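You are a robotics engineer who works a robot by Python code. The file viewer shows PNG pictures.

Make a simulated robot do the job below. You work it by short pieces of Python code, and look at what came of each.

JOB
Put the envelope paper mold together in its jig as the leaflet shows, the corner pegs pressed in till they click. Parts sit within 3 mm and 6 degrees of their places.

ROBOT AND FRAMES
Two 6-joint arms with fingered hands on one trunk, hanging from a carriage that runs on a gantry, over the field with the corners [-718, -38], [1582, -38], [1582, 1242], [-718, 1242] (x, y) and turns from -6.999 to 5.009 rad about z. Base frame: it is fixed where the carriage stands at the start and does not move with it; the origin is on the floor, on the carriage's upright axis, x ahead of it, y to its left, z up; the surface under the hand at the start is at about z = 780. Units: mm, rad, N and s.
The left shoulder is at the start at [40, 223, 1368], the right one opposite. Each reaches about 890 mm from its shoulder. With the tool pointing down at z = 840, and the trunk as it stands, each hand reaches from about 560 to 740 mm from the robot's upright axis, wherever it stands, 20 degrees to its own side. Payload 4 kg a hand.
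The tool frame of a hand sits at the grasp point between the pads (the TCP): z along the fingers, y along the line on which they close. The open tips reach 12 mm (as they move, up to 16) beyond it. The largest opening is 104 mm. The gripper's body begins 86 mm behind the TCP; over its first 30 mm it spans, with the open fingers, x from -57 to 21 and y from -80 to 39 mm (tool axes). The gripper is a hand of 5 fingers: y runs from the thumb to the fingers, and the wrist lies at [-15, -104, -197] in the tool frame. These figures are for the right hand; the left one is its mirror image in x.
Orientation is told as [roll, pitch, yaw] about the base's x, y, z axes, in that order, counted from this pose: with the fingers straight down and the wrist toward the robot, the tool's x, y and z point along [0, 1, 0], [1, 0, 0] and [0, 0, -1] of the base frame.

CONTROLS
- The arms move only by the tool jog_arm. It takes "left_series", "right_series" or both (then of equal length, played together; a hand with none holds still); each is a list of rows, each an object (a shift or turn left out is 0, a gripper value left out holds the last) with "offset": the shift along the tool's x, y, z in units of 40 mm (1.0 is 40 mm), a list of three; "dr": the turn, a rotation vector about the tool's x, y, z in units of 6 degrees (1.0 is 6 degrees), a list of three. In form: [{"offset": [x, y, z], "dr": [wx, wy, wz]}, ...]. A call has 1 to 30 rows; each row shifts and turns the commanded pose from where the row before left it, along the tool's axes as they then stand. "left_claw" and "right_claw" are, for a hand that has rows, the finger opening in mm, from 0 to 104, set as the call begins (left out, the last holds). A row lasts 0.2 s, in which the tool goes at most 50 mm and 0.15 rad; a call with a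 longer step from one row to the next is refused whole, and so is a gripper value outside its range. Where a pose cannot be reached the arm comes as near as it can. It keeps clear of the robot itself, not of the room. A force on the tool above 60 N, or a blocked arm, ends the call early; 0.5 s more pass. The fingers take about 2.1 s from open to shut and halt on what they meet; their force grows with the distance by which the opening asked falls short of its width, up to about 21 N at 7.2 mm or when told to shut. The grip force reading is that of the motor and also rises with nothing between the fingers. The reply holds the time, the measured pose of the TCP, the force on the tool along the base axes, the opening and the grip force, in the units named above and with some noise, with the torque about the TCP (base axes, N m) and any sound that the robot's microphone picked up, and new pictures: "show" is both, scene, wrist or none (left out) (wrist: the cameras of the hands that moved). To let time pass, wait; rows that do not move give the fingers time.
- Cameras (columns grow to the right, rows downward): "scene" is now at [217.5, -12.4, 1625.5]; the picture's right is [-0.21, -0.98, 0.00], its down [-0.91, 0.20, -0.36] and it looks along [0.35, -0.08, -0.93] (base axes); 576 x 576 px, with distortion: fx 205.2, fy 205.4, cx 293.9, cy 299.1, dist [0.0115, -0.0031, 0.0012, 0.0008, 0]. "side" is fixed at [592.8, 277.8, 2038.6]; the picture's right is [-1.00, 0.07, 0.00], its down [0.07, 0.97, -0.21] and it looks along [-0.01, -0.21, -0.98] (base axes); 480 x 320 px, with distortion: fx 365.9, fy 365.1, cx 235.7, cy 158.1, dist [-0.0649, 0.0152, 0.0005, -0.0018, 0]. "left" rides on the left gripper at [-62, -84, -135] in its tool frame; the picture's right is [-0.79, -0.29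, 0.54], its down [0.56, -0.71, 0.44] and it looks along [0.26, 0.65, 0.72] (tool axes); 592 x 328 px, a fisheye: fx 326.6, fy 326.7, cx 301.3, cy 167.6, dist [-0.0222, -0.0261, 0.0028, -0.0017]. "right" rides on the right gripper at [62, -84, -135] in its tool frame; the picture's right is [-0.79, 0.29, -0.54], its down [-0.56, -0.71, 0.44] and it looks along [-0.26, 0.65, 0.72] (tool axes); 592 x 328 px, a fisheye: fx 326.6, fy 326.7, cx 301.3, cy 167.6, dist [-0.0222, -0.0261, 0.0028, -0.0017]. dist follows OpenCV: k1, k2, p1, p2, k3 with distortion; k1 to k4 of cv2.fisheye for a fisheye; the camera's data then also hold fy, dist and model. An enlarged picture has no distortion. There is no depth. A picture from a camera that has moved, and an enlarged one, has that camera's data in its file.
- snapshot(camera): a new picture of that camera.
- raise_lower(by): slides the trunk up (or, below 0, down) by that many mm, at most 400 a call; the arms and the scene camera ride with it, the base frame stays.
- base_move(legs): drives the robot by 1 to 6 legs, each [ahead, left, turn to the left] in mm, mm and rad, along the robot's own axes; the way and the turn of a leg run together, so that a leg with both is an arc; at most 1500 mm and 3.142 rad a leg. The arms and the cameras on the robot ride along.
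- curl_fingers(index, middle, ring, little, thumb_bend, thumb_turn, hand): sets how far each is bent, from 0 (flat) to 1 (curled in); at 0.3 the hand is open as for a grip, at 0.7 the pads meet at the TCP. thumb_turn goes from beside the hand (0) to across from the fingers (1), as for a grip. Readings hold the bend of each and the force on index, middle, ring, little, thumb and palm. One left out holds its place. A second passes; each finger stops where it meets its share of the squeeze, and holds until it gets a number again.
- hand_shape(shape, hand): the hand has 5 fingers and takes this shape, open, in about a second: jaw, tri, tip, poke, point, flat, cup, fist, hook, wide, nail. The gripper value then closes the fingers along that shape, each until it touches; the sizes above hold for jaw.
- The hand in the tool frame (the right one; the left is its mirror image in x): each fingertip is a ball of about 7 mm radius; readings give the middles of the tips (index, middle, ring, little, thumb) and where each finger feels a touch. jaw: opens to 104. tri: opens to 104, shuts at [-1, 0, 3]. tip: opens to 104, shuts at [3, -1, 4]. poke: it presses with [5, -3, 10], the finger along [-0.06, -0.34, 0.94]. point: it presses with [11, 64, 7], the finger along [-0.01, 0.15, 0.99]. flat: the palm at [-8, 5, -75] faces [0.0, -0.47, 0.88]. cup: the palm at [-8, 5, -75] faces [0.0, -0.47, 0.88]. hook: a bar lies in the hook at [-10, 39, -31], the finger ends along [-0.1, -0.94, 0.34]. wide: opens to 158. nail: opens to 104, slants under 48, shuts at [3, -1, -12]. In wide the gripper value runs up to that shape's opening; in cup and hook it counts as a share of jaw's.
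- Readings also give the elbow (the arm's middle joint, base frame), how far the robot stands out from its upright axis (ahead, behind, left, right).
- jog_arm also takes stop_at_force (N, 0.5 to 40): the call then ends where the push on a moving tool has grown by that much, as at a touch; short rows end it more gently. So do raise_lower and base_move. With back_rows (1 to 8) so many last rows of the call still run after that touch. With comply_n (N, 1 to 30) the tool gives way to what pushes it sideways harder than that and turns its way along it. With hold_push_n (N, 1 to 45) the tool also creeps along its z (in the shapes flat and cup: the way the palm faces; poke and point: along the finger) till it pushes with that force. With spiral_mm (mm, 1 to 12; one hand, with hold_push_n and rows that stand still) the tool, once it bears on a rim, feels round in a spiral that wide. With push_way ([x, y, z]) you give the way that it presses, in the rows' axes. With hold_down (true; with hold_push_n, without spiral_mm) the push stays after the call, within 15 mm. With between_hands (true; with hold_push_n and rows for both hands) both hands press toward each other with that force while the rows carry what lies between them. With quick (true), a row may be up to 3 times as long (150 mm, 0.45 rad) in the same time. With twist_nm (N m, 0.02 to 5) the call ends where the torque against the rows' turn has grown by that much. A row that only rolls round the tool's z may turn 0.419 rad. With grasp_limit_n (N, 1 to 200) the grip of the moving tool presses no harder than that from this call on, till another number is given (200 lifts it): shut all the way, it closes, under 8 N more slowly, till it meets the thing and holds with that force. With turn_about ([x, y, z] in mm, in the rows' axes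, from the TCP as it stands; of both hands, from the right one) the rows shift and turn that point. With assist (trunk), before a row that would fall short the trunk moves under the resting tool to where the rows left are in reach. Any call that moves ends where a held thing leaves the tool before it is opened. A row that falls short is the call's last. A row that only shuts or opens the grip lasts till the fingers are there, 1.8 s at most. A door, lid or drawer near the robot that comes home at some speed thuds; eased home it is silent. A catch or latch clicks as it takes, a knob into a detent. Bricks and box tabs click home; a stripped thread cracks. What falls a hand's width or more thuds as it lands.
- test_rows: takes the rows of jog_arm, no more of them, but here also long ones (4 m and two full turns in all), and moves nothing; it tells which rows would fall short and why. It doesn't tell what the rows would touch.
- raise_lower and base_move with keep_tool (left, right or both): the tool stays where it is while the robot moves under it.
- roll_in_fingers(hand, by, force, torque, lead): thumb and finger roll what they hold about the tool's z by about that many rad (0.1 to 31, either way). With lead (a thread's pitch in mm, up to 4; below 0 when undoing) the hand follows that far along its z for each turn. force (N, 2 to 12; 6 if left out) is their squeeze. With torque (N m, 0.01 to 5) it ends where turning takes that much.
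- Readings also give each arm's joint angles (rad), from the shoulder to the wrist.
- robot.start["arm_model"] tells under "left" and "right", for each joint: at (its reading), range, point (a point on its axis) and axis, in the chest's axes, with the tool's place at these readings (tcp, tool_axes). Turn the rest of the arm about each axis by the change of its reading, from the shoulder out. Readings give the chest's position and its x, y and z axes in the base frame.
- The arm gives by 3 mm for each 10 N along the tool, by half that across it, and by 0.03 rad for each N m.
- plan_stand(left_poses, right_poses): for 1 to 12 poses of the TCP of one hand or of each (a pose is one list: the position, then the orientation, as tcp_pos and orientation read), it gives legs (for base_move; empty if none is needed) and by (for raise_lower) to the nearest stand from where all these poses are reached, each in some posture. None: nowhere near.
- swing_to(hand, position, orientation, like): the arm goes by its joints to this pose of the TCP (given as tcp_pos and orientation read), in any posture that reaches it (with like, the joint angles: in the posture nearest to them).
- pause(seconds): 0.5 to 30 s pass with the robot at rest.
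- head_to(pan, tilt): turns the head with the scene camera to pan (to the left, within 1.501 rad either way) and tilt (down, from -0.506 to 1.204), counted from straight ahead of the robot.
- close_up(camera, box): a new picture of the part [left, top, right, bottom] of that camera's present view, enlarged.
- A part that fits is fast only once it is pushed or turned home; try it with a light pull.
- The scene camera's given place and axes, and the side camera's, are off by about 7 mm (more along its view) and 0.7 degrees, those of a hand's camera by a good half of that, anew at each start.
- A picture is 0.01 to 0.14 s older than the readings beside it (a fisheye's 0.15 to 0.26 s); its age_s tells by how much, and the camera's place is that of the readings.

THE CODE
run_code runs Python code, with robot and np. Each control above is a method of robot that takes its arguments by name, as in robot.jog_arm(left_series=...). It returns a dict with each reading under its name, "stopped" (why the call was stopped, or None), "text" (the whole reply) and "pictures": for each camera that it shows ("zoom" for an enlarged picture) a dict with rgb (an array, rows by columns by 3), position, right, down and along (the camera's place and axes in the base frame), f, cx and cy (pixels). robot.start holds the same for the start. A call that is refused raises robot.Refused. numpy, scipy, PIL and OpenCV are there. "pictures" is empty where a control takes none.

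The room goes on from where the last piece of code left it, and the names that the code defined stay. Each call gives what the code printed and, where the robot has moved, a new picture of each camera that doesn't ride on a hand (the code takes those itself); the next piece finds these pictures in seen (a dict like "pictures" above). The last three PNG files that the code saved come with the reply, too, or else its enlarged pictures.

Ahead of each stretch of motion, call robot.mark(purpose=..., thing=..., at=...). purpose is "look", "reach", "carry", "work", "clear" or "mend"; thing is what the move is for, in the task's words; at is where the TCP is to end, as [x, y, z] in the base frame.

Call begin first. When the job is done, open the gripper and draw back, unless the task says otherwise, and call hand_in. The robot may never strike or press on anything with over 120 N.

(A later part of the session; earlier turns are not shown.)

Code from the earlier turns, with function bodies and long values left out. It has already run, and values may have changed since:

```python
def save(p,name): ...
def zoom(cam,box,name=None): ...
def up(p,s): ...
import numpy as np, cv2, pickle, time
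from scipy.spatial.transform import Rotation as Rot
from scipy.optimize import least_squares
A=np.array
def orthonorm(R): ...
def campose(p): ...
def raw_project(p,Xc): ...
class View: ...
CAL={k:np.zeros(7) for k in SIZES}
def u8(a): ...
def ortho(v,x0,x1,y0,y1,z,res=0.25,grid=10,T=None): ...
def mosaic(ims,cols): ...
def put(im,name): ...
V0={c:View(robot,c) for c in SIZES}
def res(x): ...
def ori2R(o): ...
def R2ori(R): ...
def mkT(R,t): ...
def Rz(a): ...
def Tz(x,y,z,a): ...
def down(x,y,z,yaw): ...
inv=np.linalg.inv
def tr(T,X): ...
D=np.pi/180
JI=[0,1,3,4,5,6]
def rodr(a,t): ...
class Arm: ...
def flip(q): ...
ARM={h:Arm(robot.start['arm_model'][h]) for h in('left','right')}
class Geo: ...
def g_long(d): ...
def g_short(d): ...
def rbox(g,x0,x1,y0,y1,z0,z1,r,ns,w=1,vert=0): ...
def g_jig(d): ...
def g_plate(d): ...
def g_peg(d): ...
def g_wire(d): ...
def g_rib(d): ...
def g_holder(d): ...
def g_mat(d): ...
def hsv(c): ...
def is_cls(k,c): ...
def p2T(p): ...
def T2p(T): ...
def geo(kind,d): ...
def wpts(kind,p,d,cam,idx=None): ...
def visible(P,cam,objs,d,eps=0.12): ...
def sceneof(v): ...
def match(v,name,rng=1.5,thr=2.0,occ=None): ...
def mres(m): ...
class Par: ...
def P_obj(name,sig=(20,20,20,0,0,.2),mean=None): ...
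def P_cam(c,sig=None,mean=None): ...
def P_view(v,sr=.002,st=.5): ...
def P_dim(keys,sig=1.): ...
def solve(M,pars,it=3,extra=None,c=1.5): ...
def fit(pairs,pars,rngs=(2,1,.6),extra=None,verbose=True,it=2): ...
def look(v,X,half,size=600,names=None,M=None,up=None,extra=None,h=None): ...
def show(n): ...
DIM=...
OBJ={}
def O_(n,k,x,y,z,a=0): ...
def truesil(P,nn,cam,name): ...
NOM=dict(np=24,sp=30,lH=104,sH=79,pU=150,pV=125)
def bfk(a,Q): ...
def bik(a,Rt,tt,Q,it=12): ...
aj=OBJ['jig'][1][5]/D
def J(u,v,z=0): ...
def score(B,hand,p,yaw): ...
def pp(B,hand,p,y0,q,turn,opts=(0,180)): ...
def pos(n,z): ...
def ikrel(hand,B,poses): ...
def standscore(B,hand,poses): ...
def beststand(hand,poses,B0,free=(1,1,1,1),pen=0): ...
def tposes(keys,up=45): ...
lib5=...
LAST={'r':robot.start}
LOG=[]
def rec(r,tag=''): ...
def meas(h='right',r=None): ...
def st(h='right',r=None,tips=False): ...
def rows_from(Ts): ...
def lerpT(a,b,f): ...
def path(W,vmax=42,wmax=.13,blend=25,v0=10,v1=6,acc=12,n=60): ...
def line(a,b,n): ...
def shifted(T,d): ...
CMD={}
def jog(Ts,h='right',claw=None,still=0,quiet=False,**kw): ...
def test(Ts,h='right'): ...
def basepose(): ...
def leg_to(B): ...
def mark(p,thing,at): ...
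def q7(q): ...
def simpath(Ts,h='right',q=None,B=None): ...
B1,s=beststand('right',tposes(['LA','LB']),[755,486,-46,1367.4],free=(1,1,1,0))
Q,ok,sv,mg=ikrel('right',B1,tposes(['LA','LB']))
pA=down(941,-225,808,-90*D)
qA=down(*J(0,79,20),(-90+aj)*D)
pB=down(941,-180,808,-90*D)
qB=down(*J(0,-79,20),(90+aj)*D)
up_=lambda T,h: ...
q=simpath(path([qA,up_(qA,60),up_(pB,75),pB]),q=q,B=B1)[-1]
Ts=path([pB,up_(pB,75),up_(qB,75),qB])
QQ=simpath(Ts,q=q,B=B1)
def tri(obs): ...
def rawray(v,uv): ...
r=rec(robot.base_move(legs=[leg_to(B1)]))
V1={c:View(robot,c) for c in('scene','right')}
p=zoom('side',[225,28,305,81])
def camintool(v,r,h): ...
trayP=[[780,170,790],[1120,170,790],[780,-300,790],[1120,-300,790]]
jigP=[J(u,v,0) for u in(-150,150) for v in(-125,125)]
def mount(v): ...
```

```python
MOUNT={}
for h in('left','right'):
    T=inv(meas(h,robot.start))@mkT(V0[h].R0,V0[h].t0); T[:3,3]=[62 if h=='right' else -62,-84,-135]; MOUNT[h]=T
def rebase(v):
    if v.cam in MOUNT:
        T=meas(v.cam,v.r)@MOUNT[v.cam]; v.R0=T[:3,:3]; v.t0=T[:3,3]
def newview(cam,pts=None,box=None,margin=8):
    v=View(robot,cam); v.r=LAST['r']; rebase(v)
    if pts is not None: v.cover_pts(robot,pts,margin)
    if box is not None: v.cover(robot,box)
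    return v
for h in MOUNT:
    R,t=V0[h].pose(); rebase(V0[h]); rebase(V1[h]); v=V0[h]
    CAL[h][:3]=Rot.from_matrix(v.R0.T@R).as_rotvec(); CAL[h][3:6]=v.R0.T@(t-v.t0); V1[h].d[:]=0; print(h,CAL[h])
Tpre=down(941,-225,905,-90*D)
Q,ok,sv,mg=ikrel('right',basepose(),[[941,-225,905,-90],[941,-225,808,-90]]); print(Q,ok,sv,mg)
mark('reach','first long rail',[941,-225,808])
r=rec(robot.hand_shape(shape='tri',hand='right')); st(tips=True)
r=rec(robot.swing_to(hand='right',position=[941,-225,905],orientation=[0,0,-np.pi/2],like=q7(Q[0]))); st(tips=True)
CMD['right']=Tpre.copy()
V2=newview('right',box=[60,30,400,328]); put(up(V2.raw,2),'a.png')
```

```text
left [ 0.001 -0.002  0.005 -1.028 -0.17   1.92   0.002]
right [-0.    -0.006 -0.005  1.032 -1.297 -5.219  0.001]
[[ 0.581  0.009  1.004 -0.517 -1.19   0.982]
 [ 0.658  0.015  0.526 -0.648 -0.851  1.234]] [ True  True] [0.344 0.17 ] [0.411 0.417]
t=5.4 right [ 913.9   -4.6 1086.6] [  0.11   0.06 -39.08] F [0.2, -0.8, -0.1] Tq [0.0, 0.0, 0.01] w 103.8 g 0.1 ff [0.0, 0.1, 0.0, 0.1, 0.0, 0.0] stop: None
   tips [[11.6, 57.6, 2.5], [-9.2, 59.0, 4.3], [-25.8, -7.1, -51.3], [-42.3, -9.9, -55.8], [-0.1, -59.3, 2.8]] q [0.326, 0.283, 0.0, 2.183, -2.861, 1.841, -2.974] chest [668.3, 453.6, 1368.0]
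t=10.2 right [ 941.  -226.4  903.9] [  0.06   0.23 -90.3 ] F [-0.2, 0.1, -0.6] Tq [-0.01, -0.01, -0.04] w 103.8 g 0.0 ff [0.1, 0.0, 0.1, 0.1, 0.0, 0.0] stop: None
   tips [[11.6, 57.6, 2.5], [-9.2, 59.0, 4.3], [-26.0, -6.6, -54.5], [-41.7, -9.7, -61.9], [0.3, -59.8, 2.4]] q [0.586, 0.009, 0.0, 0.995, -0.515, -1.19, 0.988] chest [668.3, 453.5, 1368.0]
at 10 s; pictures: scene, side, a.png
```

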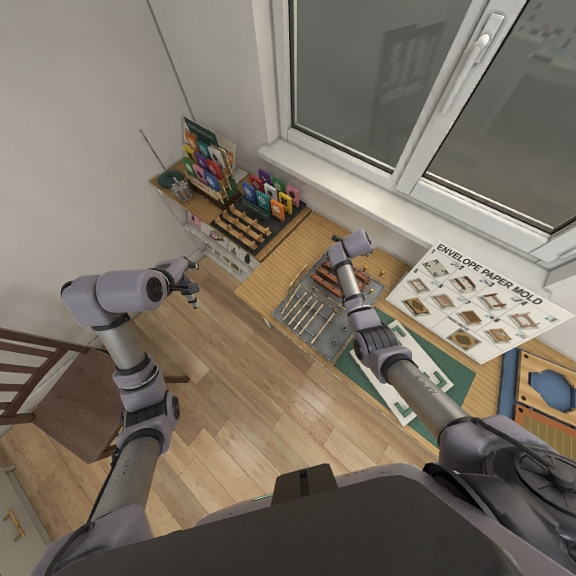

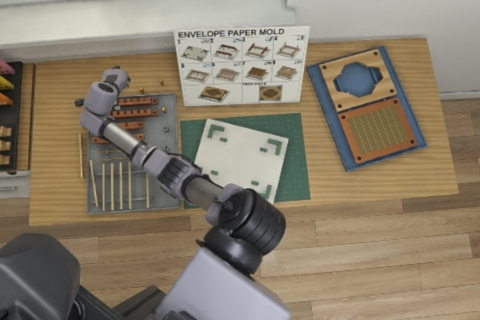

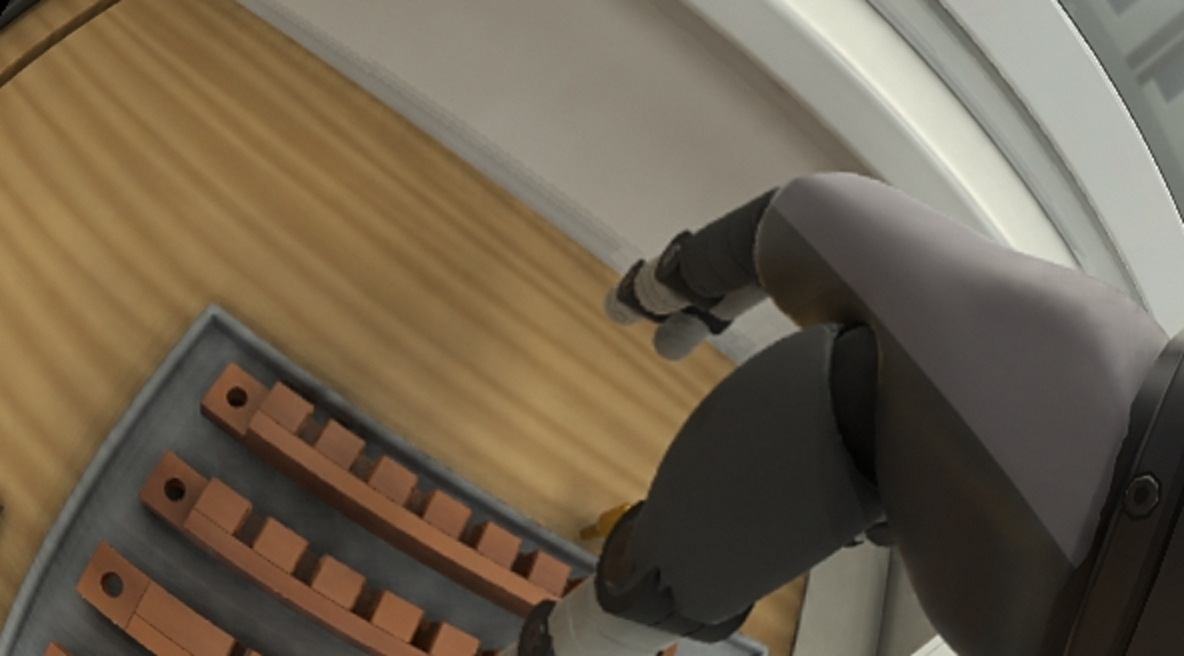

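```python
M=fit([(V2,n) for n in('L1','L2','S1','S2')],P_view(V2,.01,5),rngs=(4,2,1,.6)); print(V2.d)
views=[V0[c] for c in V0]+[V1['scene'],V1['right'],V2]
def bundle(views,dims=True,objs=None):
    pairs=[(v,n) for v in views for n in sceneof(v) if n in OBJ]
    names=sorted({n for v,n in pairs}) if objs is None else objs
    pars=sum([P_cam(c) for c in {v.cam for v in views}],[])+sum([P_obj(n,(5,5,5,0,0,.05 if OBJ[n][0] not in('peg','holder') else 0)) for n in names],[])
    for v in views:
        if v.cam=='scene': pars+=P_view(v,.002,1.5)
        elif v.cam!='side': pars+=P_view(v,.0015,.35)
    if dims:
        pd=P_dim([k for k in DIM if k not in('nd','sd','pT','gS','jr','pr','oH')],.3)
        for p in pd:
            if p.k in NOM: p.mean=NOM[p.k]; p.sig=.02
        pars+=pd
    M=fit(pairs,pars,rngs=(.8,.5),it=2)
    for p in pars:
        if p.name.startswith('right'): print(p.name,'%.4f +- %.4f'%(p.c[p.k],p.sd),end='; ')
    print()
    return M
M=bundle(views)
for c in CAL: print(c,CAL[c])
for v in views: print(v.cam,v.d)
for n in ['L1','L2','S1','S2','jig','mat','P3']: show(n)
print({k:round(float(v),2) for k,v in DIM.items()})
put(mosaic([look(V2,[1000,-200,805],70,700,list(OBJ)),look(V2,tr(meas(),[0,20,0]),60,700,extra=tr(meas(),LAST['r']['right_fingertips']))],2),'a.png')
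```

```text
fit n=318 med=1.00 sigma, 0.077 mm, inl 0.96
[ 0.019  0.    -0.004 -0.048  2.414  0.382]
fit n=11772 med=0.37 sigma, 0.073 mm, inl 0.94
right0 0.0031 +- 0.0011; right1 -0.0040 +- 0.0011; right2 -0.0059 +- 0.0012; right3 0.0697 +- 0.6145; right4 -1.6746 +- 0.6708; right5 -4.4336 +- 0.7496; right6 0.0021 +- 0.0004; 
scene [ 0.017 -0.012  0.008  0.513  3.266 -7.708 -0.   ]
side [-0.002  0.011  0.009 -1.529 -1.303 -6.647 -0.   ]
left [ 0.002 -0.001  0.006 -1.228 -0.672  3.251  0.003]
right [ 0.003 -0.004 -0.006  0.07  -1.675 -4.434  0.002]
scene [ 0.001 -0.     0.    -0.676  0.829 -0.519]
side [0. 0. 0. 0. 0. 0.]
left [ 0.    -0.     0.001 -0.024 -0.013  0.025]
right [-0.004 -0.001  0.002  0.301  0.006 -0.091]
scene [ 0.001 -0.001  0.     0.722 -0.535  0.248]
right [-0.002  0.001  0.002 -0.332 -0.113 -0.422]
right [ 0.007 -0.001 -0.005  0.032  0.074  0.479]
L1    [ 941.95 -180.11  787.35] [ 0.    0.   -0.26]
L2    [ 941.62 -225.03  787.44] [ 0.    0.   -0.26]
S1    [967.26 -90.12 787.48] [ 0.    0.   -0.24]
S2    [ 967.13 -135.19  787.37] [ 0.    0.   -0.22]
jig   [551.73  20.68 796.15] [  0.     0.   -19.15]
mat   [532.71  11.75 780.17] [ 0.    0.   -0.25]
P3    [ 881.35 -267.53  780.56] [0. 0. 0.]
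{'lL': 114.87, 'lB': 92.64, 'lH': 104.01, 'rw': 10.9, 'rh': 25.85, 'nw': 4.24, 'np': 24.01, 'wall': 7.82, 'nd': 9.0, 'hr': 4.15, 'sL': 89.85, 'sB': 67.52, 'sH': 79.0, 'sw': 3.42, 'sp': 30.0, 'sd': 12.0, 'jU': 115.52, 'jV': 90.51, 'jt': 14.54, 'jh': 8.0, 'jr': 1.0, 'jv0': 55.04, 'ju0': 79.97, 'iu0': 60.07, 'iu1': 85.0, 'iv0': 55.05, 'iv1': 67.41, 'ih': 5.13, 'pU': 149.99, 'pV': 124.99, 'pT': 14.0, 'pr': 1.0, 'gR': 6.86, 'gr': 3.46, 'gH': 40.79, 'gS': 20.0, 'gt': 5.15, 'wr': 1.88, 'wL': 105.62, 'bw': 2.92, 'bL': 80.86, 'bh': 10.95, 'oH': 24.0, 'oR': 8.79, 'mU': 219.99, 'mV': 159.96, 'or': 4.24}
at 10 s; pictures: a.png
```

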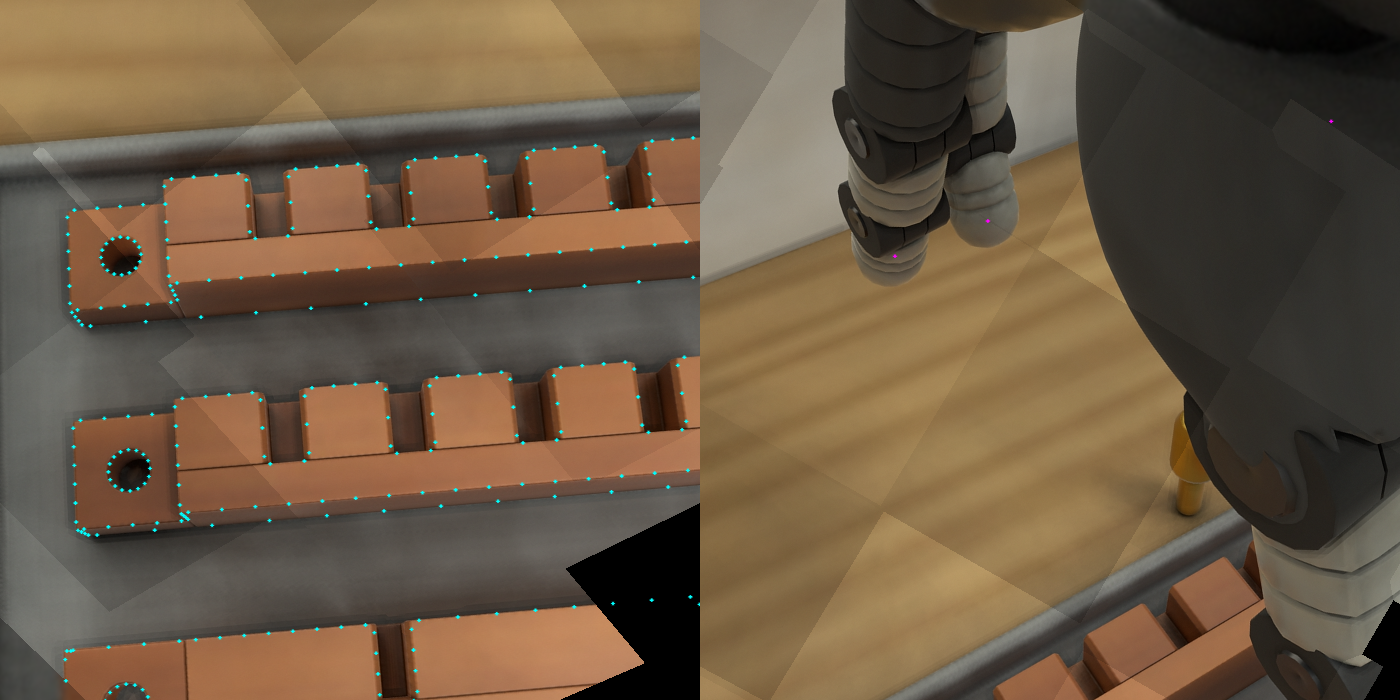

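```python
def goto(T,h='right',claw=None,via=(),still=0,base=None,**kw):
    """from the measured pose to T"""
    pk={k:kw.pop(k) for k in list(kw) if k in('vmax','wmax','blend','v0','v1','acc')}
    Ts=path([meas(h) if base is None else base]+list(via)+[T],**pk); return jog(Ts,h,claw,still,**kw)
p=OBJ['L2'][1]
Tg=down(p[0],p[1],832,p[5]-90*D)
Ts=line(meas(),Tg,8)
r=jog(path([meas(),Tg],vmax=12,acc=8),claw=30); st(tips=True)
V3=newview('right',box=[60,30,400,328]); put(up(V3.raw,2),'a.png')
M=fit([(V3,n) for n in('L1','L2','S1','S2')],P_view(V3,.01,5),rngs=(3,2,1,.6)); print(V3.d)
put(mosaic([look(V3,tr(meas(),[70,0,20]),60,700,list(OBJ)),look(V3,tr(meas(),[0,0,0]),45,700,extra=tr(meas(),LAST['r']['right_fingertips']))],2),'b.png')
```

```text
t=12.1 right [ 942.2 -223.2  833.4] [  0.     0.11 -90.07] F [-0.1, 0.6, 1.1] Tq [0.01, 0.0, 0.01] w 29.8 g 0.1 ff [0.0, 0.1, 0.0, 0.0, 0.0, 0.0] stop: None
   > right joints allow a turn about the tool's z of: [0.349, -1.571]
t=12.1 right [ 942.2 -223.2  833.4] [  0.     0.11 -90.07] F [-0.1, 0.6, 1.1] Tq [0.01, 0.0, 0.01] w 29.8 g 0.1 ff [0.0, 0.1, 0.0, 0.0, 0.0, 0.0] stop: None
   > right joints allow a turn about the tool's z of: [0.349, -1.571]
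   tips [[7.1, 20.7, 3.8], [-10.2, 21.2, 4.8], [-26.0, -6.6, -54.5], [-41.7, -9.7, -61.9], [-0.1, -23.4, 2.8]] q [0.62, 0.009, 0.0, 0.693, -0.593, -0.96, 1.145] chest [668.3, 453.6, 1368.0]
fit n=309 med=0.76 sigma, 0.049 mm, inl 0.96
[-0.006  0.003  0.002  0.667 -1.876  3.137]
at 12 s; pictures: scene, side, a.png, b.png
```

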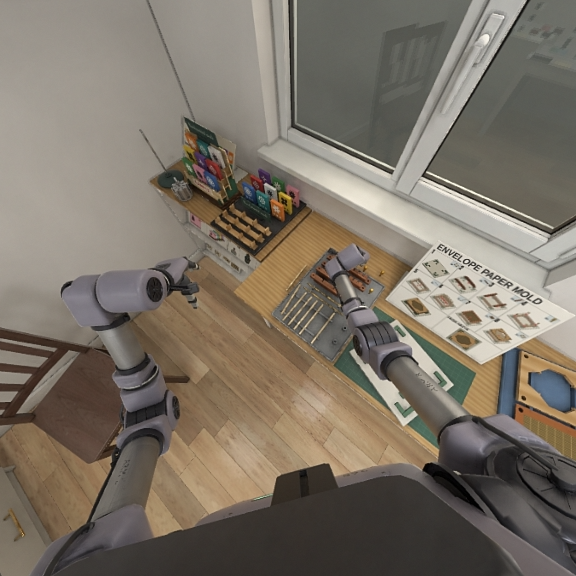

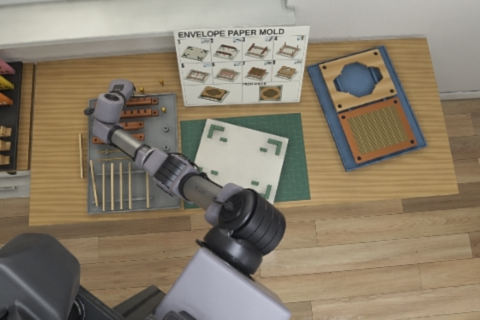

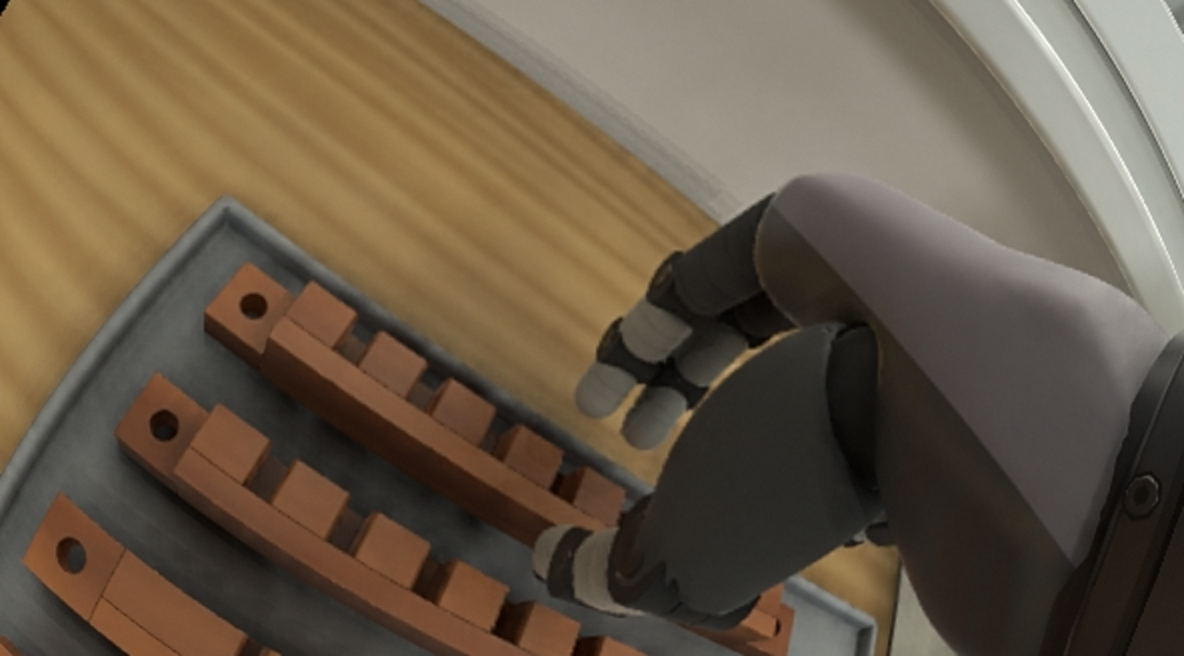

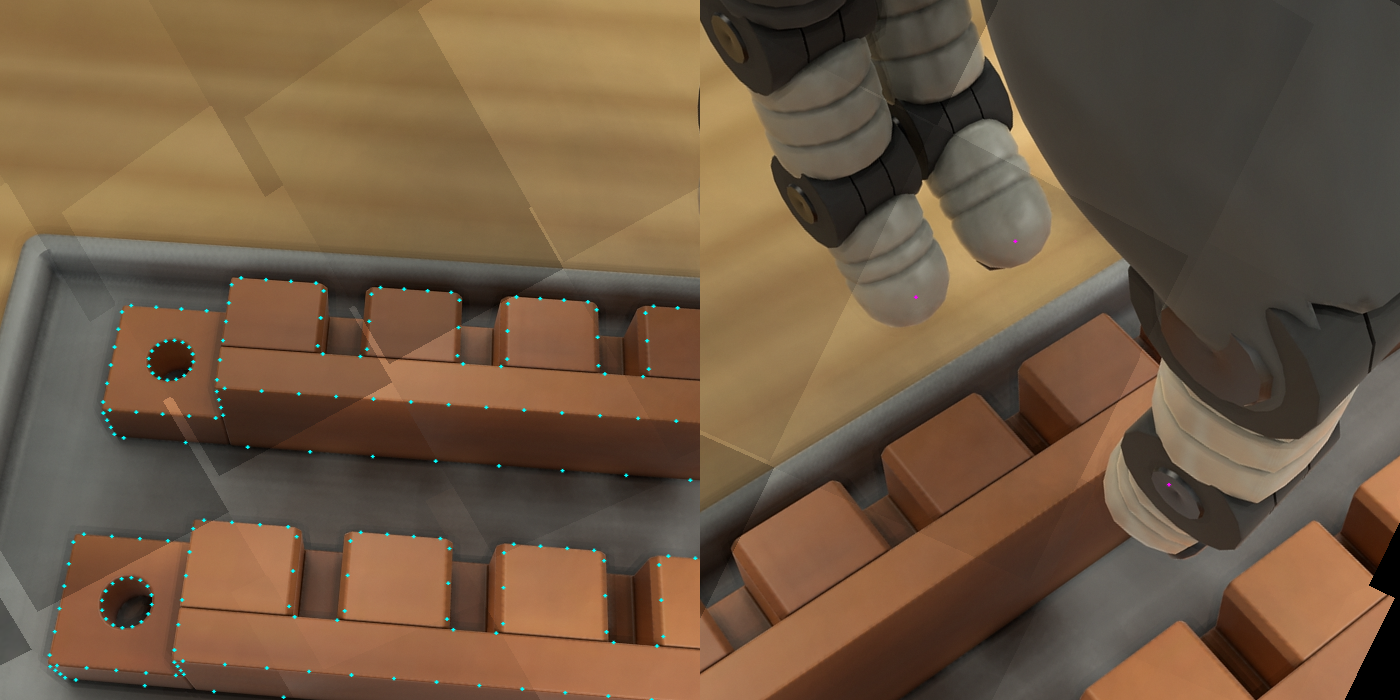

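```python
def tipsview(v,half=30,size=600):
    d=v.d.copy(); v.d[:]=0; T=meas(v.cam,v.r); tips=tr(T,v.r[v.cam+'_fingertips']); R,cam=v.pose(); ex=[]
    for c in tips[[0,1,4]]:
        z=(c-cam)/np.linalg.norm(c-cam); a=np.cross(z,[0,0,1.]); a/=np.linalg.norm(a); b=np.cross(z,a); f=np.arange(20)*np.pi/10
        ex+=list(c+7*(np.outer(np.cos(f),a)+np.outer(np.sin(f),b)))+[c]
    im=look(v,tips[[0,1,4]].mean(0),half,size,extra=A(ex)); v.d[:]=d; return im
V3b=newview('right',box=[100,140,300,290])
M=fit([(V3b,n) for n in('L1','L2','S1','S2')],P_view(V3b,.01,5),rngs=(3,2,1,.6)); print(V3b.d)
put(mosaic([tipsview(V3,32,750),tipsview(V2,70,750)],2),'a.png')
for v in (V0['right'],V1['right'],V2,V3,V3b):
    R,t=campose(v.raw); T=inv(meas('right',v.r))@mkT(R,t); print(T[:3,3],Rot.from_matrix(T[:3,:3]).as_rotvec().round(4),v.raw['age_s'])
a=ARM['right']
for tag,r in [('start',robot.start)]+LOG:
    c=A(r['chest position']); ax=orthonorm(A(r['chest axes']).T); T=mkT(ax,c)@a.fk(A(r['right_joint angles'])[JI]); m=meas('right',r); print(tag,(T[:3,3]-m[:3,3]).round(1),Rot.from_matrix(T[:3,:3]@m[:3,:3].T).as_rotvec().round(4))
```

```text
fit n=173 med=0.66 sigma, 0.042 mm, inl 0.98
[-0.005  0.001  0.002  1.013 -1.638  3.278]
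[  63.536  -83.812 -136.784] [-0.614  0.828  2.458] 0.229
[  63.014  -86.284 -135.863] [-0.615  0.828  2.456] 0.218
[  61.793  -85.765 -135.496] [-0.611  0.829  2.457] 0.209
[  61.598  -84.645 -135.431] [-0.615  0.827  2.458] 0.209
[  61.598  -84.645 -135.431] [-0.615  0.827  2.458] 0.209
start [ 0.4 -0.6 -0.4] [-0.004  0.001 -0.002]
 [-0.1  0.7  0.1] [-0.002  0.001 -0.001]
 [-0.   0.8  0.1] [-0.001  0.    -0.001]
 [1.3 0.9 0.9] [-0.001 -0.001  0.   ]
jog [ 1.4 -1.   1. ] [-0.    -0.001 -0.001]
at 12 s; pictures: a.png
```

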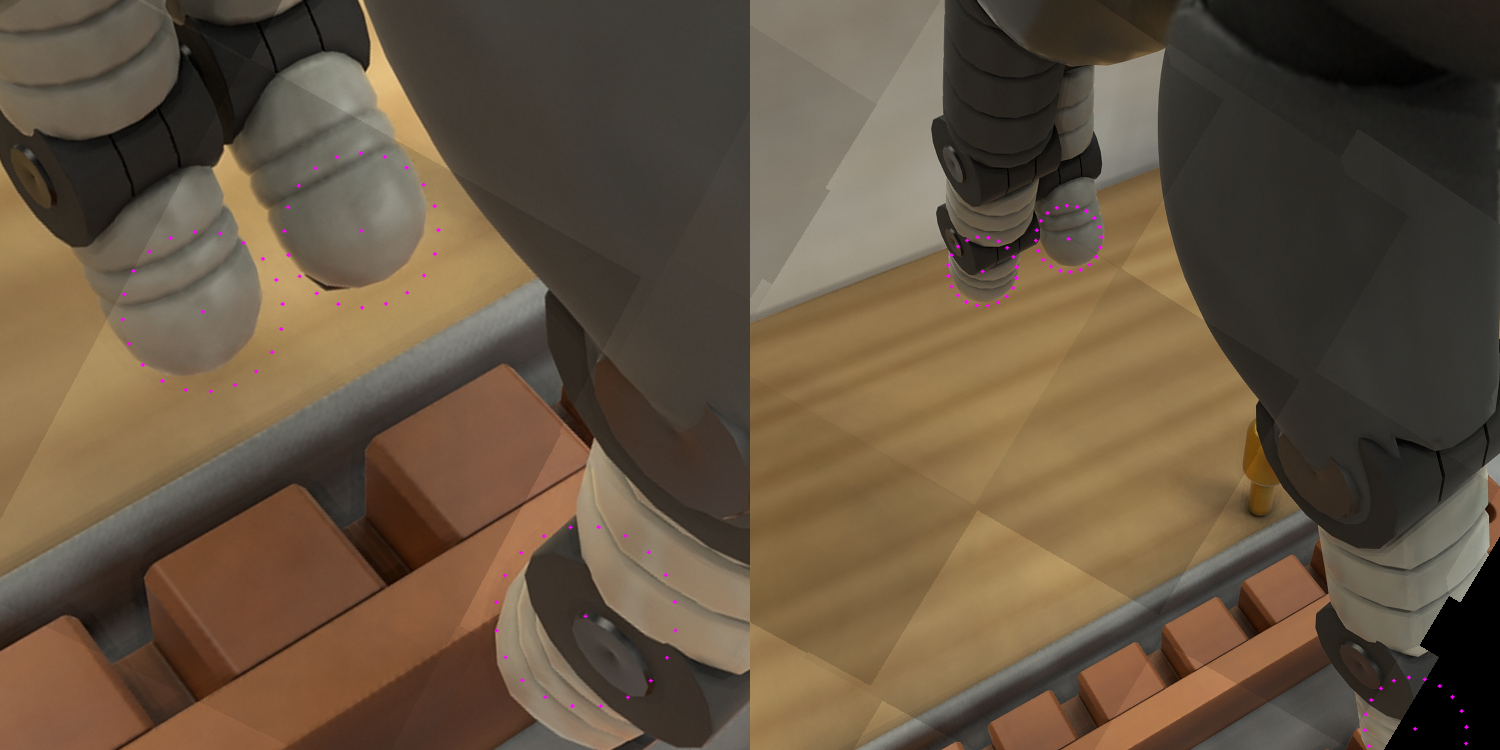

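```python
V2.prior=(.01,4)
TIPOBS=[]
def tipobs(v,half,size,pix):
    d=v.d.copy(); v.d[:]=0; tipsview(v,half,size); v.d[:]=0
    for i,q in pix.items():
        c,dr=look.ray(*q); TIPOBS.append((v,i,v.norm((c+100*dr)[None])[0]))
    v.d[:]=d
tipobs(V3,32,750,{0:(193,303),1:(353,215)}); tipobs(V2,70,750,{0:(234,270),1:(321,234)})
def tipres():
    r=[]
    for v,i,n in TIPOBS:
        P=tr(meas(v.cam,v.r),[v.r[v.cam+'_fingertips'][i]]); Y=v.tocam(P,d=np.zeros(6))[0]; r+=list((Y[:2]/Y[2]-n)*Y[2]/.8)
    return A(r)
def bundle(views,dims=True,objs=None):
    pairs=[(v,n) for v in views for n in sceneof(v) if n in OBJ]
    names=sorted({n for v,n in pairs}) if objs is None else objs
    pars=sum([P_cam(c) for c in {v.cam for v in views}],[])+sum([P_obj(n,(8,8,8,0,0,.05 if OBJ[n][0] not in('peg','holder') else 0)) for n in names],[])
    for v in views:
        if v.cam=='scene': pars+=P_view(v,.002,1.5)
        elif v.cam!='side': pars+=P_view(v,*getattr(v,'prior',(.002,.6)))
    if dims:
        pd=P_dim([k for k in DIM if k not in('nd','sd','pT','gS','jr','pr','oH')],.3)
        for p in pd:
            if p.k in NOM: p.mean=NOM[p.k]; p.sig=.02
        pars+=pd
    M=fit(pairs,pars,rngs=(.8,.5),it=2,extra=tipres)
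    for p in pars:
        if p.name.startswith('right'): print(p.name,'%.4f +- %.4f'%(p.c[p.k],p.sd),end='; ')
    print(); return M
views=[V0[c] for c in V0]+[V1['scene'],V1['right'],V2,V3]
M=bundle(views)
for c in CAL: print(c,CAL[c])
for v in views: print(v.cam,v.d)
for n in ['L1','L2','S1','S2','jig','mat','P3']: show(n)
print(tipres())
def handpose(v):
    R,t=v.pose(); c=CAL[v.cam]; Tm=MOUNT[v.cam]@mkT(Rot.from_rotvec(c[:3]).as_matrix(),c[3:6]); return mkT(R,t)@inv(Tm)
def pT(T,s=''): print(s,T[:3,3].round(2),(R2ori(T[:3,:3])/D).round(2))
for v in(V2,V3): pT(handpose(v),'vis'); pT(meas('right',v.r),'read')
```

```text
fit n=12255 med=0.40 sigma, 0.075 mm, inl 0.94
right0 0.0001 +- 0.0014; right1 -0.0016 +- 0.0013; right2 -0.0040 +- 0.0014; right3 -1.0796 +- 0.4126; right4 -1.9678 +- 0.4576; right5 -3.4339 +- 0.8287; right6 0.0029 +- 0.0004; 
scene [ 0.017 -0.013  0.008  0.382  2.934 -6.21  -0.001]
side [-0.003  0.011  0.009 -2.026 -2.11  -6.326  0.   ]
left [ 0.001 -0.002  0.005 -0.985 -0.629  4.407  0.003]
right [ 0.    -0.002 -0.004 -1.08  -1.968 -3.434  0.003]
scene [ 0.001 -0.     0.    -0.513  0.816 -0.183]
side [0. 0. 0. 0. 0. 0.]
left [ 0.    -0.     0.001 -0.057 -0.036  0.099]
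right [ 0.    -0.003 -0.     0.779  0.158 -0.014]
scene [ 0.    -0.001  0.     0.547 -0.552 -0.035]
right [-0.     0.001 -0.001 -1.241 -0.549 -1.765]
right [ 0.018 -0.    -0.005 -0.792  3.065 -1.344]
right [ 0.     0.001  0.     0.199 -0.377  1.872]
L1    [ 942.76 -179.29  786.38] [ 0.    0.   -0.21]
L2    [ 942.47 -224.26  786.51] [ 0.    0.   -0.22]
S1    [968.01 -89.35 786.56] [ 0.    0.   -0.18]
S2    [ 967.92 -134.41  786.4 ] [ 0.    0.   -0.17]
jig   [552.47  21.11 795.12] [  0.     0.   -19.11]
mat   [533.48  12.19 779.12] [ 0.    0.   -0.21]
P3    [ 882.21 -266.74  779.52] [0. 0. 0.]
[ 0.611  1.149 -0.045  1.439  0.354 -0.777 -0.44  -0.51 ]
vis [ 941.78 -225.77  904.05] [  0.2   -0.51 -89.53]
read [ 941.  -226.4  903.9] [  0.06   0.23 -90.3 ]
vis [ 941.64 -224.85  832.46] [ -0.03   0.05 -90.1 ]
read [ 942.2 -223.2  833.4] [  0.     0.11 -90.07]
at 12 s; pictures: none, as the robot has not moved
```

```python
Th=handpose(V3)
# view in tool y-z plane: ortho onto planes x=const of the tool frame
def toolplane(v,x,y0=-70,y1=60,z0=-70,z1=25,res=.18):
    F=handpose(v)@mkT(A([[0,0,-1],[1,0,0],[0,-1,0]],float),[0,0,0])   # right=tool y, up=-tool z
    return ortho(v,y0,y1,-z1,-z0,-x,res=res,grid=10,T=F)
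put(mosaic([toolplane(V3,8.5),toolplane(V3,0)],2),'a.png')
```

```text
at 12 s; pictures: a.png
```

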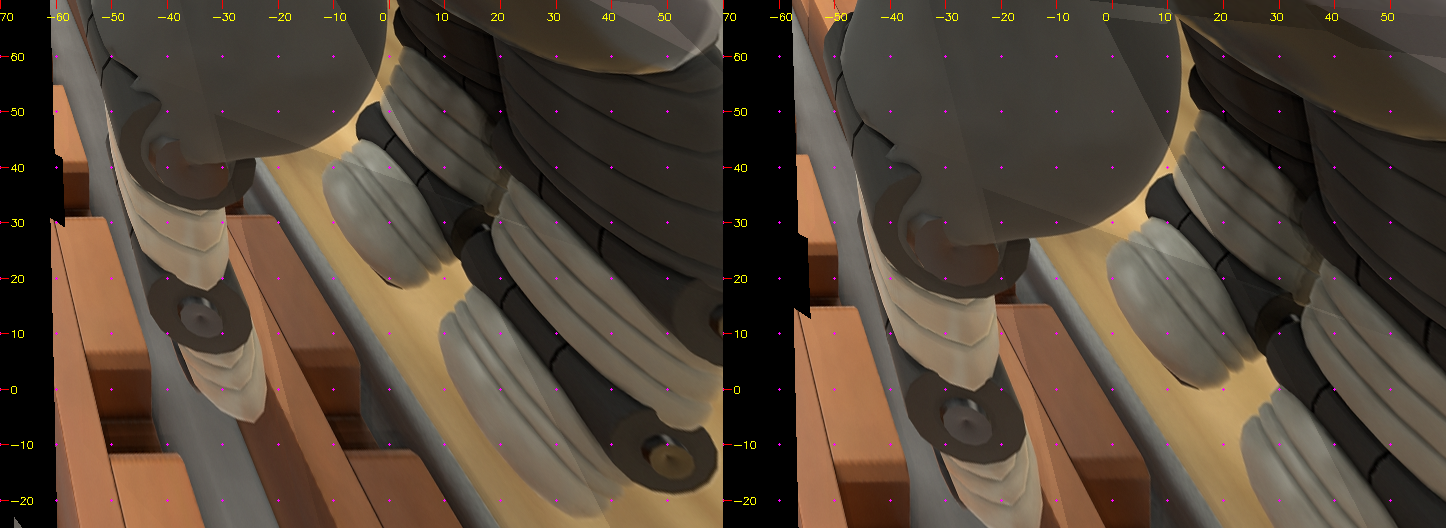

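```python
EST={'right':handpose(V3)}   # best estimate of the true hand pose
def move(T,h='right',claw=None,via=(),still=0,rows=None,dry=False,**kw):
    """from the estimated pose to T; the estimate follows the command"""
    pk={k:kw.pop(k) for k in list(kw) if k in('vmax','wmax','blend','v0','v1','acc')}
    Ts=path([EST[h]]+list(via)+[T],**pk) if rows is None else line(EST[h],T,rows)
    if dry: simpath(Ts,h); return test(Ts[:31],h)
    parts=[Ts] if len(Ts)+still<=31 else [Ts[:len(Ts)//2+1],Ts[len(Ts)//2:]]
    for i,t in enumerate(parts):
        r=jog(t,h,claw if i==0 else None,still if i==len(parts)-1 else 0,**kw)
        if r['stopped'] is not None: break
    EST[h]=T.copy() if r['stopped'] is None and 'hold_push_n' not in kw and 'comply_n' not in kw else meas(h)
    return r
def grip(w,h='right',n=1,**kw):
    r=rec(getattr(robot,'jog_arm')(**{h+'_series':[{'offset':[0,0,0],'dr':[0,0,0]}]*n,h+'_claw':float(w)},**kw),'grip'); st(h,tips=True); return r
p=OBJ['L2'][1]
r=move(down(p[0]+1.75,p[1]-.8,809.2,p[5]-90*D),claw=26.5,vmax=5,stop_at_force=4)
if r['stopped'] is None:
    r=grip(0)
    print([l for l in r['text'].split('\n') if 'touch' in l])
V4=newview('right',box=[60,100,300,328]); put(up(V4.raw,2),'a.png')
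```

```text
t=13.5 right [ 944.1 -222.8  810.3] [  0.17  -0.23 -90.01] F [-0.1, -0.6, -0.3] Tq [0.02, 0.0, -0.03] w 25.6 g 0.1 ff [0.0, 0.0, 0.0, 0.0, 0.1, 0.1] stop: None
   > right joints allow a turn about the tool's z of: [0.175, -1.396]
t=14.4 right [ 944.3 -222.7  810.1] [  0.17  -0.23 -90.01] F [-0.2, -0.3, 0.1] Tq [0.01, -0.03, 0.04] w 16.6 g 20.6 ff [8.1, 8.1, 0.1, 0.0, 16.1, 0.0] stop: None
   > left_mean force: [0.09, 0.25, 0.19]
   > right_mean force: [-0.06, -0.25, 0.18]
   > right_touch: [[6.7, 10.7, 4.0], [-9.9, 11.1, 4.2], -, -, [0.0, -11.3, 3.2]]
   > right joints allow a turn about the tool's z of: [0.175, -1.396]
   tips [[7.2, 15.1, 4.1], [-10.0, 16.1, 4.1], [-25.3, -7.3, -58.2], [-41.6, -9.9, -64.1], [0.0, -16.5, 3.4]] q [0.658, 0.009, 0.0, 0.531, -0.656, -0.855, 1.243] chest [668.3, 453.6, 1368.0]
['right_touch: [[6.7, 10.7, 4.0], [-9.9, 11.1, 4.2], -, -, [0.0, -11.3, 3.2]]']
at 14 s; pictures: scene, side, a.png
```

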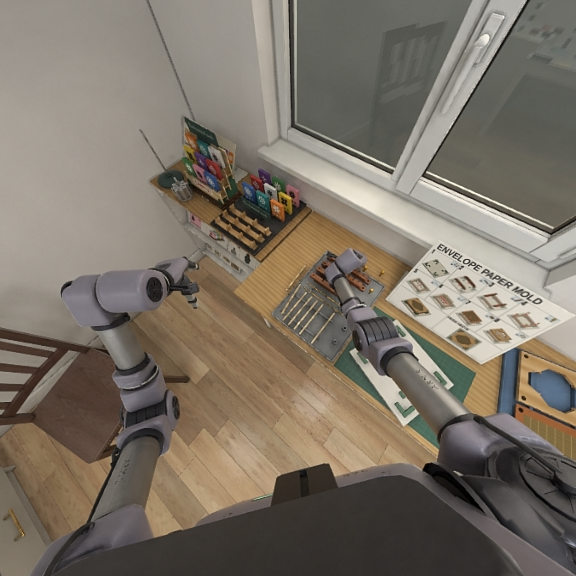

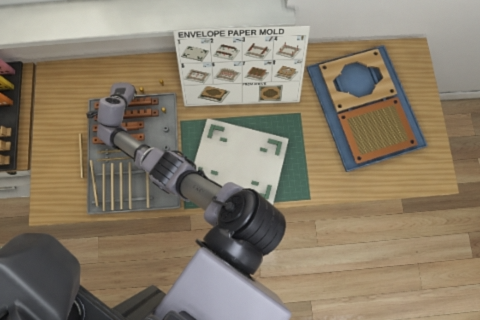

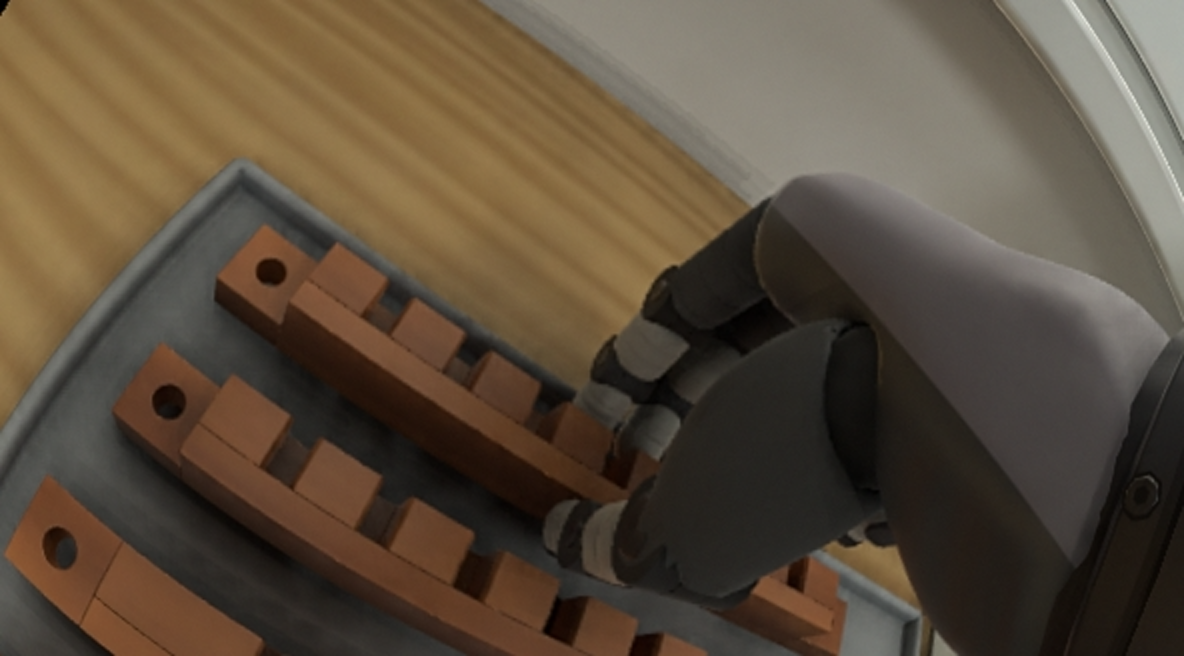

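```python
def locate(v,static,moving=(),rngs=(3,1.5,.8,.5),pv=(.003,1.5),ms=(3,3,3,.03,.03,.03),others=()):
    """view pose from the things at rest, and the pose of the held ones"""
    pairs=[(v,n) for n in list(static)+list(moving)]; pars=P_view(v,*pv)
    for w,pw in others:
        pairs+=[(w,n) for n in list(static)+list(moving)]; pars+=P_view(w,*pw)
    for n in moving: pars+=P_obj(n,ms)
    M=fit(pairs,pars,rngs=rngs)
    print('   matches',[(m['v'].cam,m['name'],len(m['idx'])) for m in M],'d',v.d.round(4))
    for n in moving: print('   ',n,OBJ[n][1][:3].round(2),(OBJ[n][1][3:]/D).round(2),'sd',A([p.sd for p in pars if p.name.startswith(n+'.')]).round(4))
    if v.cam in MOUNT: pT(handpose(v),'   hand vis'); pT(meas(v.cam,v.r),'   hand read')
    return M
def setT(n,T): OBJ[n][1][:]=T2p(T)
def getT(n): return p2T(OBJ[n][1])
V4.cover(robot,[350,250,450,328])
M=locate(V4,['L1','S1','S2'],['L2'])
EST['right']=handpose(V4); HELD=inv(EST['right'])@getT('L2'); print(HELD.round(3))
TJ=getT('jig')
def JT(u,v,z,a=0): return TJ@Tz(u,v,z,a*D)
Tgoal=JT(0,79,0)
Th=shifted(Tgoal,[0,0,16])@inv(HELD); pT(Th)
via=[up_(EST['right'],70),up_(Th,45)]
move(Th,via=via,dry=True,blend=30)
```

```text
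fit n=296 med=0.57 sigma, 0.037 mm, inl 0.99
   matches [('right', 'L1', 116), ('right', 'S2', 22), ('right', 'L2', 158)] d [ 0.002 -0.004  0.003  0.922 -0.867  1.542]
    L2 [ 942.45 -224.13  786.48] [-0.15 -0.17 -0.14] sd [0.047 0.089 0.126 0.003 0.001 0.001]
   hand vis [ 944.42 -224.7   809.6 ] [  0.47  -0.27 -89.99]
   hand read [ 944.3 -222.7  810.1] [  0.17  -0.23 -90.01]
[[ 1.     0.003  0.005 -2.157]
 [ 0.003 -1.     0.002 -0.683]
 [ 0.005 -0.002 -1.    23.109]
 [ 0.     0.     0.     1.   ]]
 [580.05  94.5  834.24] [   0.3    -0.13 -108.96]
sim ok True min margin 0.22 min sv 0.172 max step 0.23 end [-0.81 -0.15  2.09 -0.78 -1.08  1.41] sv end 0.35
18 rows: right hand would fall short: row 14, 15 (row 14: the arm would meet the robot's body; short by 28.0 mm and 0.017 rad; another posture of the arm reaches the last pose; with assist the robot looks for a place from which the rows are in reach)
right fingertips at the last pose, as now bent (base frame): [[582.0, 78.0, 834.0], [566.0, 84.0, 834.0], [558.0, 111.0, 896.0], [544.0, 119.0, 902.0], [585.0, 110.0, 835.0]]
at 14 s; pictures: scene, side, 249_zoom.png, 250_zoom.png
```

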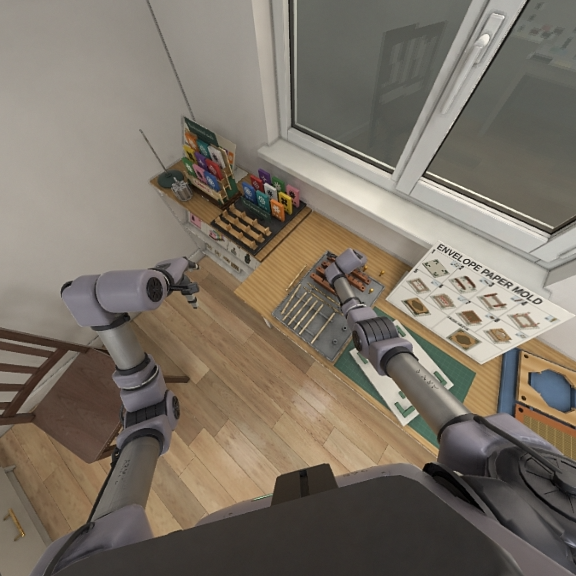

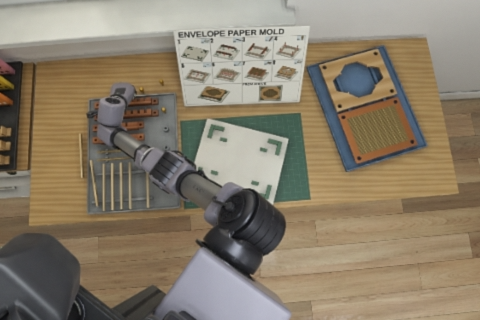

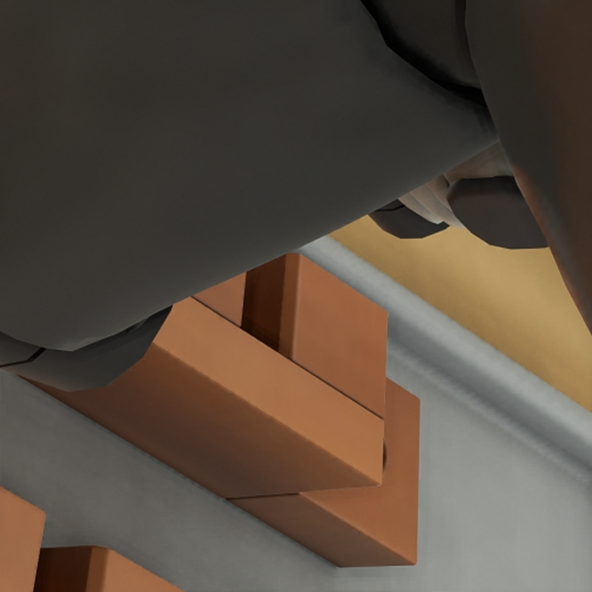

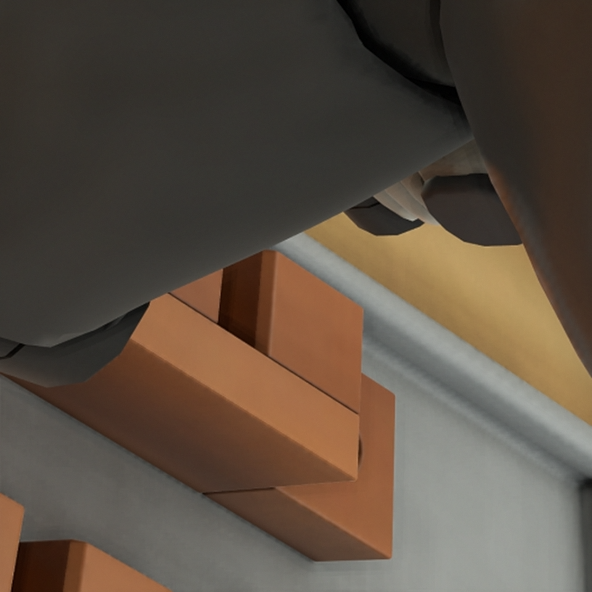

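```python
def blank(): put(np.zeros((8,8,3)),'z.png')
blank()
for via in ([up_(EST['right'],65),shifted(Th,[110,-130,38]),shifted(Th,[20,-35,16])],[up_(EST['right'],65),shifted(Th,[110,-130,38]),shifted(Th,[0,0,20])]):
    move(Th,via=via,dry=True,blend=30)
for dz in(-16,0,10,20,30):
    for dxy in([0,0],[6,8]):
        T=shifted(Th,dxy+[dz]); r=robot.test_rows(right_series=rows_from(path([EST['right'],up_(EST['right'],40),shifted(T,[0,-60,0]),T]))); q=ikrel('right',basepose(),[[*T[:3,3],-109]])[0][0]
        print(dz,dxy,q.round(2),r['text'].split('\n')[0][:150])
```

```text
sim ok True min margin 0.25 min sv 0.172 max step 0.22 end [-0.81 -0.15  2.09 -0.78 -1.08  1.41] sv end 0.35
17 rows: right hand would fall short: row 17 (row 17: the arm would meet the robot's body; short by 7.0 mm and 0.0 rad; another posture of the arm reaches the last pose; with assist the robot looks for a place from which the rows are in reach)
right fingertips at the last pose, as now bent (base frame): [[582.0, 78.0, 834.0], [566.0, 83.0, 834.0], [558.0, 111.0, 896.0], [544.0, 119.0, 902.0], [585.0, 109.0, 834.0]]
sim ok True min margin 0.24 min sv 0.172 max step 0.22 end [-0.81 -0.15  2.09 -0.78 -1.08  1.41] sv end 0.35
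18 rows: right hand would fall short: row 15, 16 (row 15: the arm would meet the robot's body; short by 7.0 mm and 0.0 rad; another posture of the arm reaches the last pose; with assist the robot looks for a place from which the rows are in reach)
right fingertips at the last pose, as now bent (base frame): [[582.0, 78.0, 833.0], [566.0, 84.0, 834.0], [558.0, 111.0, 895.0], [544.0, 119.0, 901.0], [585.0, 110.0, 834.0]]
-16 [0, 0] [-0.8  -0.13  2.04 -0.78 -1.06  1.45] every row is in reach
-16 [6, 8] [-0.8  -0.18  2.03 -0.82 -1.04  1.44] right hand would fall short: row 16, 17 (row 16: the arm would meet the robot's body; short by 5.0 mm and 0.0 rad; another posture of the arm reaches 
0 [0, 0] [-0.81 -0.15  2.1  -0.77 -1.08  1.4 ] right hand would fall short: row 17 (row 17: the arm would meet the robot's body; short by 3.0 mm and 0.0 rad; another posture of the arm reaches the 
0 [6, 8] [-0.81 -0.19  2.09 -0.81 -1.06  1.39] right hand would fall short: row 16, 17 (row 16: the arm would meet the robot's body; short by 10.0 mm and 0.0 rad; another posture of the arm reaches
10 [0, 0] [-0.82 -0.16  2.13 -0.77 -1.1   1.38] right hand would fall short: row 17 (row 17: the arm would meet the robot's body; short by 5.0 mm and 0.0 rad; another posture of the arm reaches the 
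10 [6, 8] [-0.82 -0.21  2.13 -0.8  -1.08  1.36] right hand would fall short: row 16, 17 (row 16: the arm would meet the robot's body; short by 12.0 mm and 0.0 rad; another posture of the arm reaches
20 [0, 0] [-0.82 -0.17  2.17 -0.76 -1.12  1.35] right hand would fall short: row 17 (row 17: the arm would meet the robot's body; short by 7.0 mm and 0.0 rad; another posture of the arm reaches the 
20 [6, 8] [-0.82 -0.22  2.16 -0.8  -1.09  1.33] right hand would fall short: row 16, 17 (row 16: the arm would meet the robot's body; short by 13.0 mm and 0.0 rad; another posture of the arm reaches
30 [0, 0] [-0.83 -0.18  2.2  -0.76 -1.14  1.32] right hand would fall short: row 16, 17 (row 16: the arm would meet the robot's body; short by 4.0 mm and 0.0 rad; another posture of the arm reaches 
30 [6, 8] [-0.83 -0.23  2.2  -0.79 -1.11  1.3 ] right hand would fall short: row 16, 17 (row 16: the arm would meet the robot's body; short by 14.0 mm and 0.0 rad; another posture of the arm reaches
at 14 s; pictures: scene, side, z.png
```

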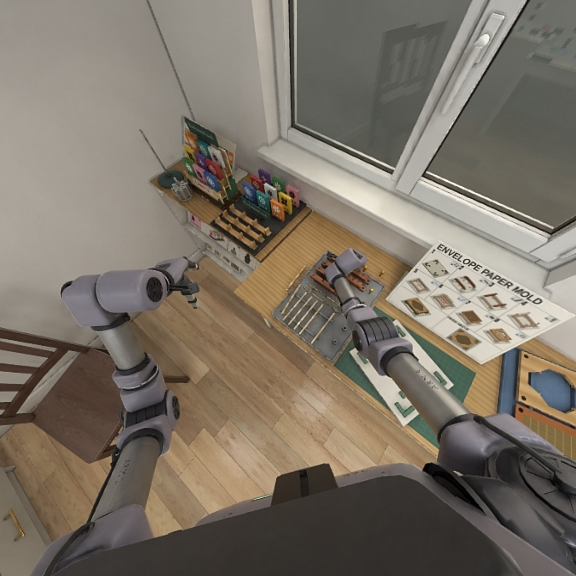

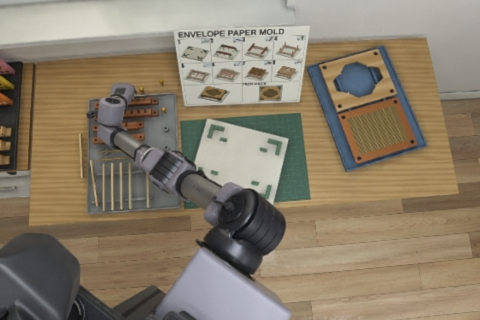

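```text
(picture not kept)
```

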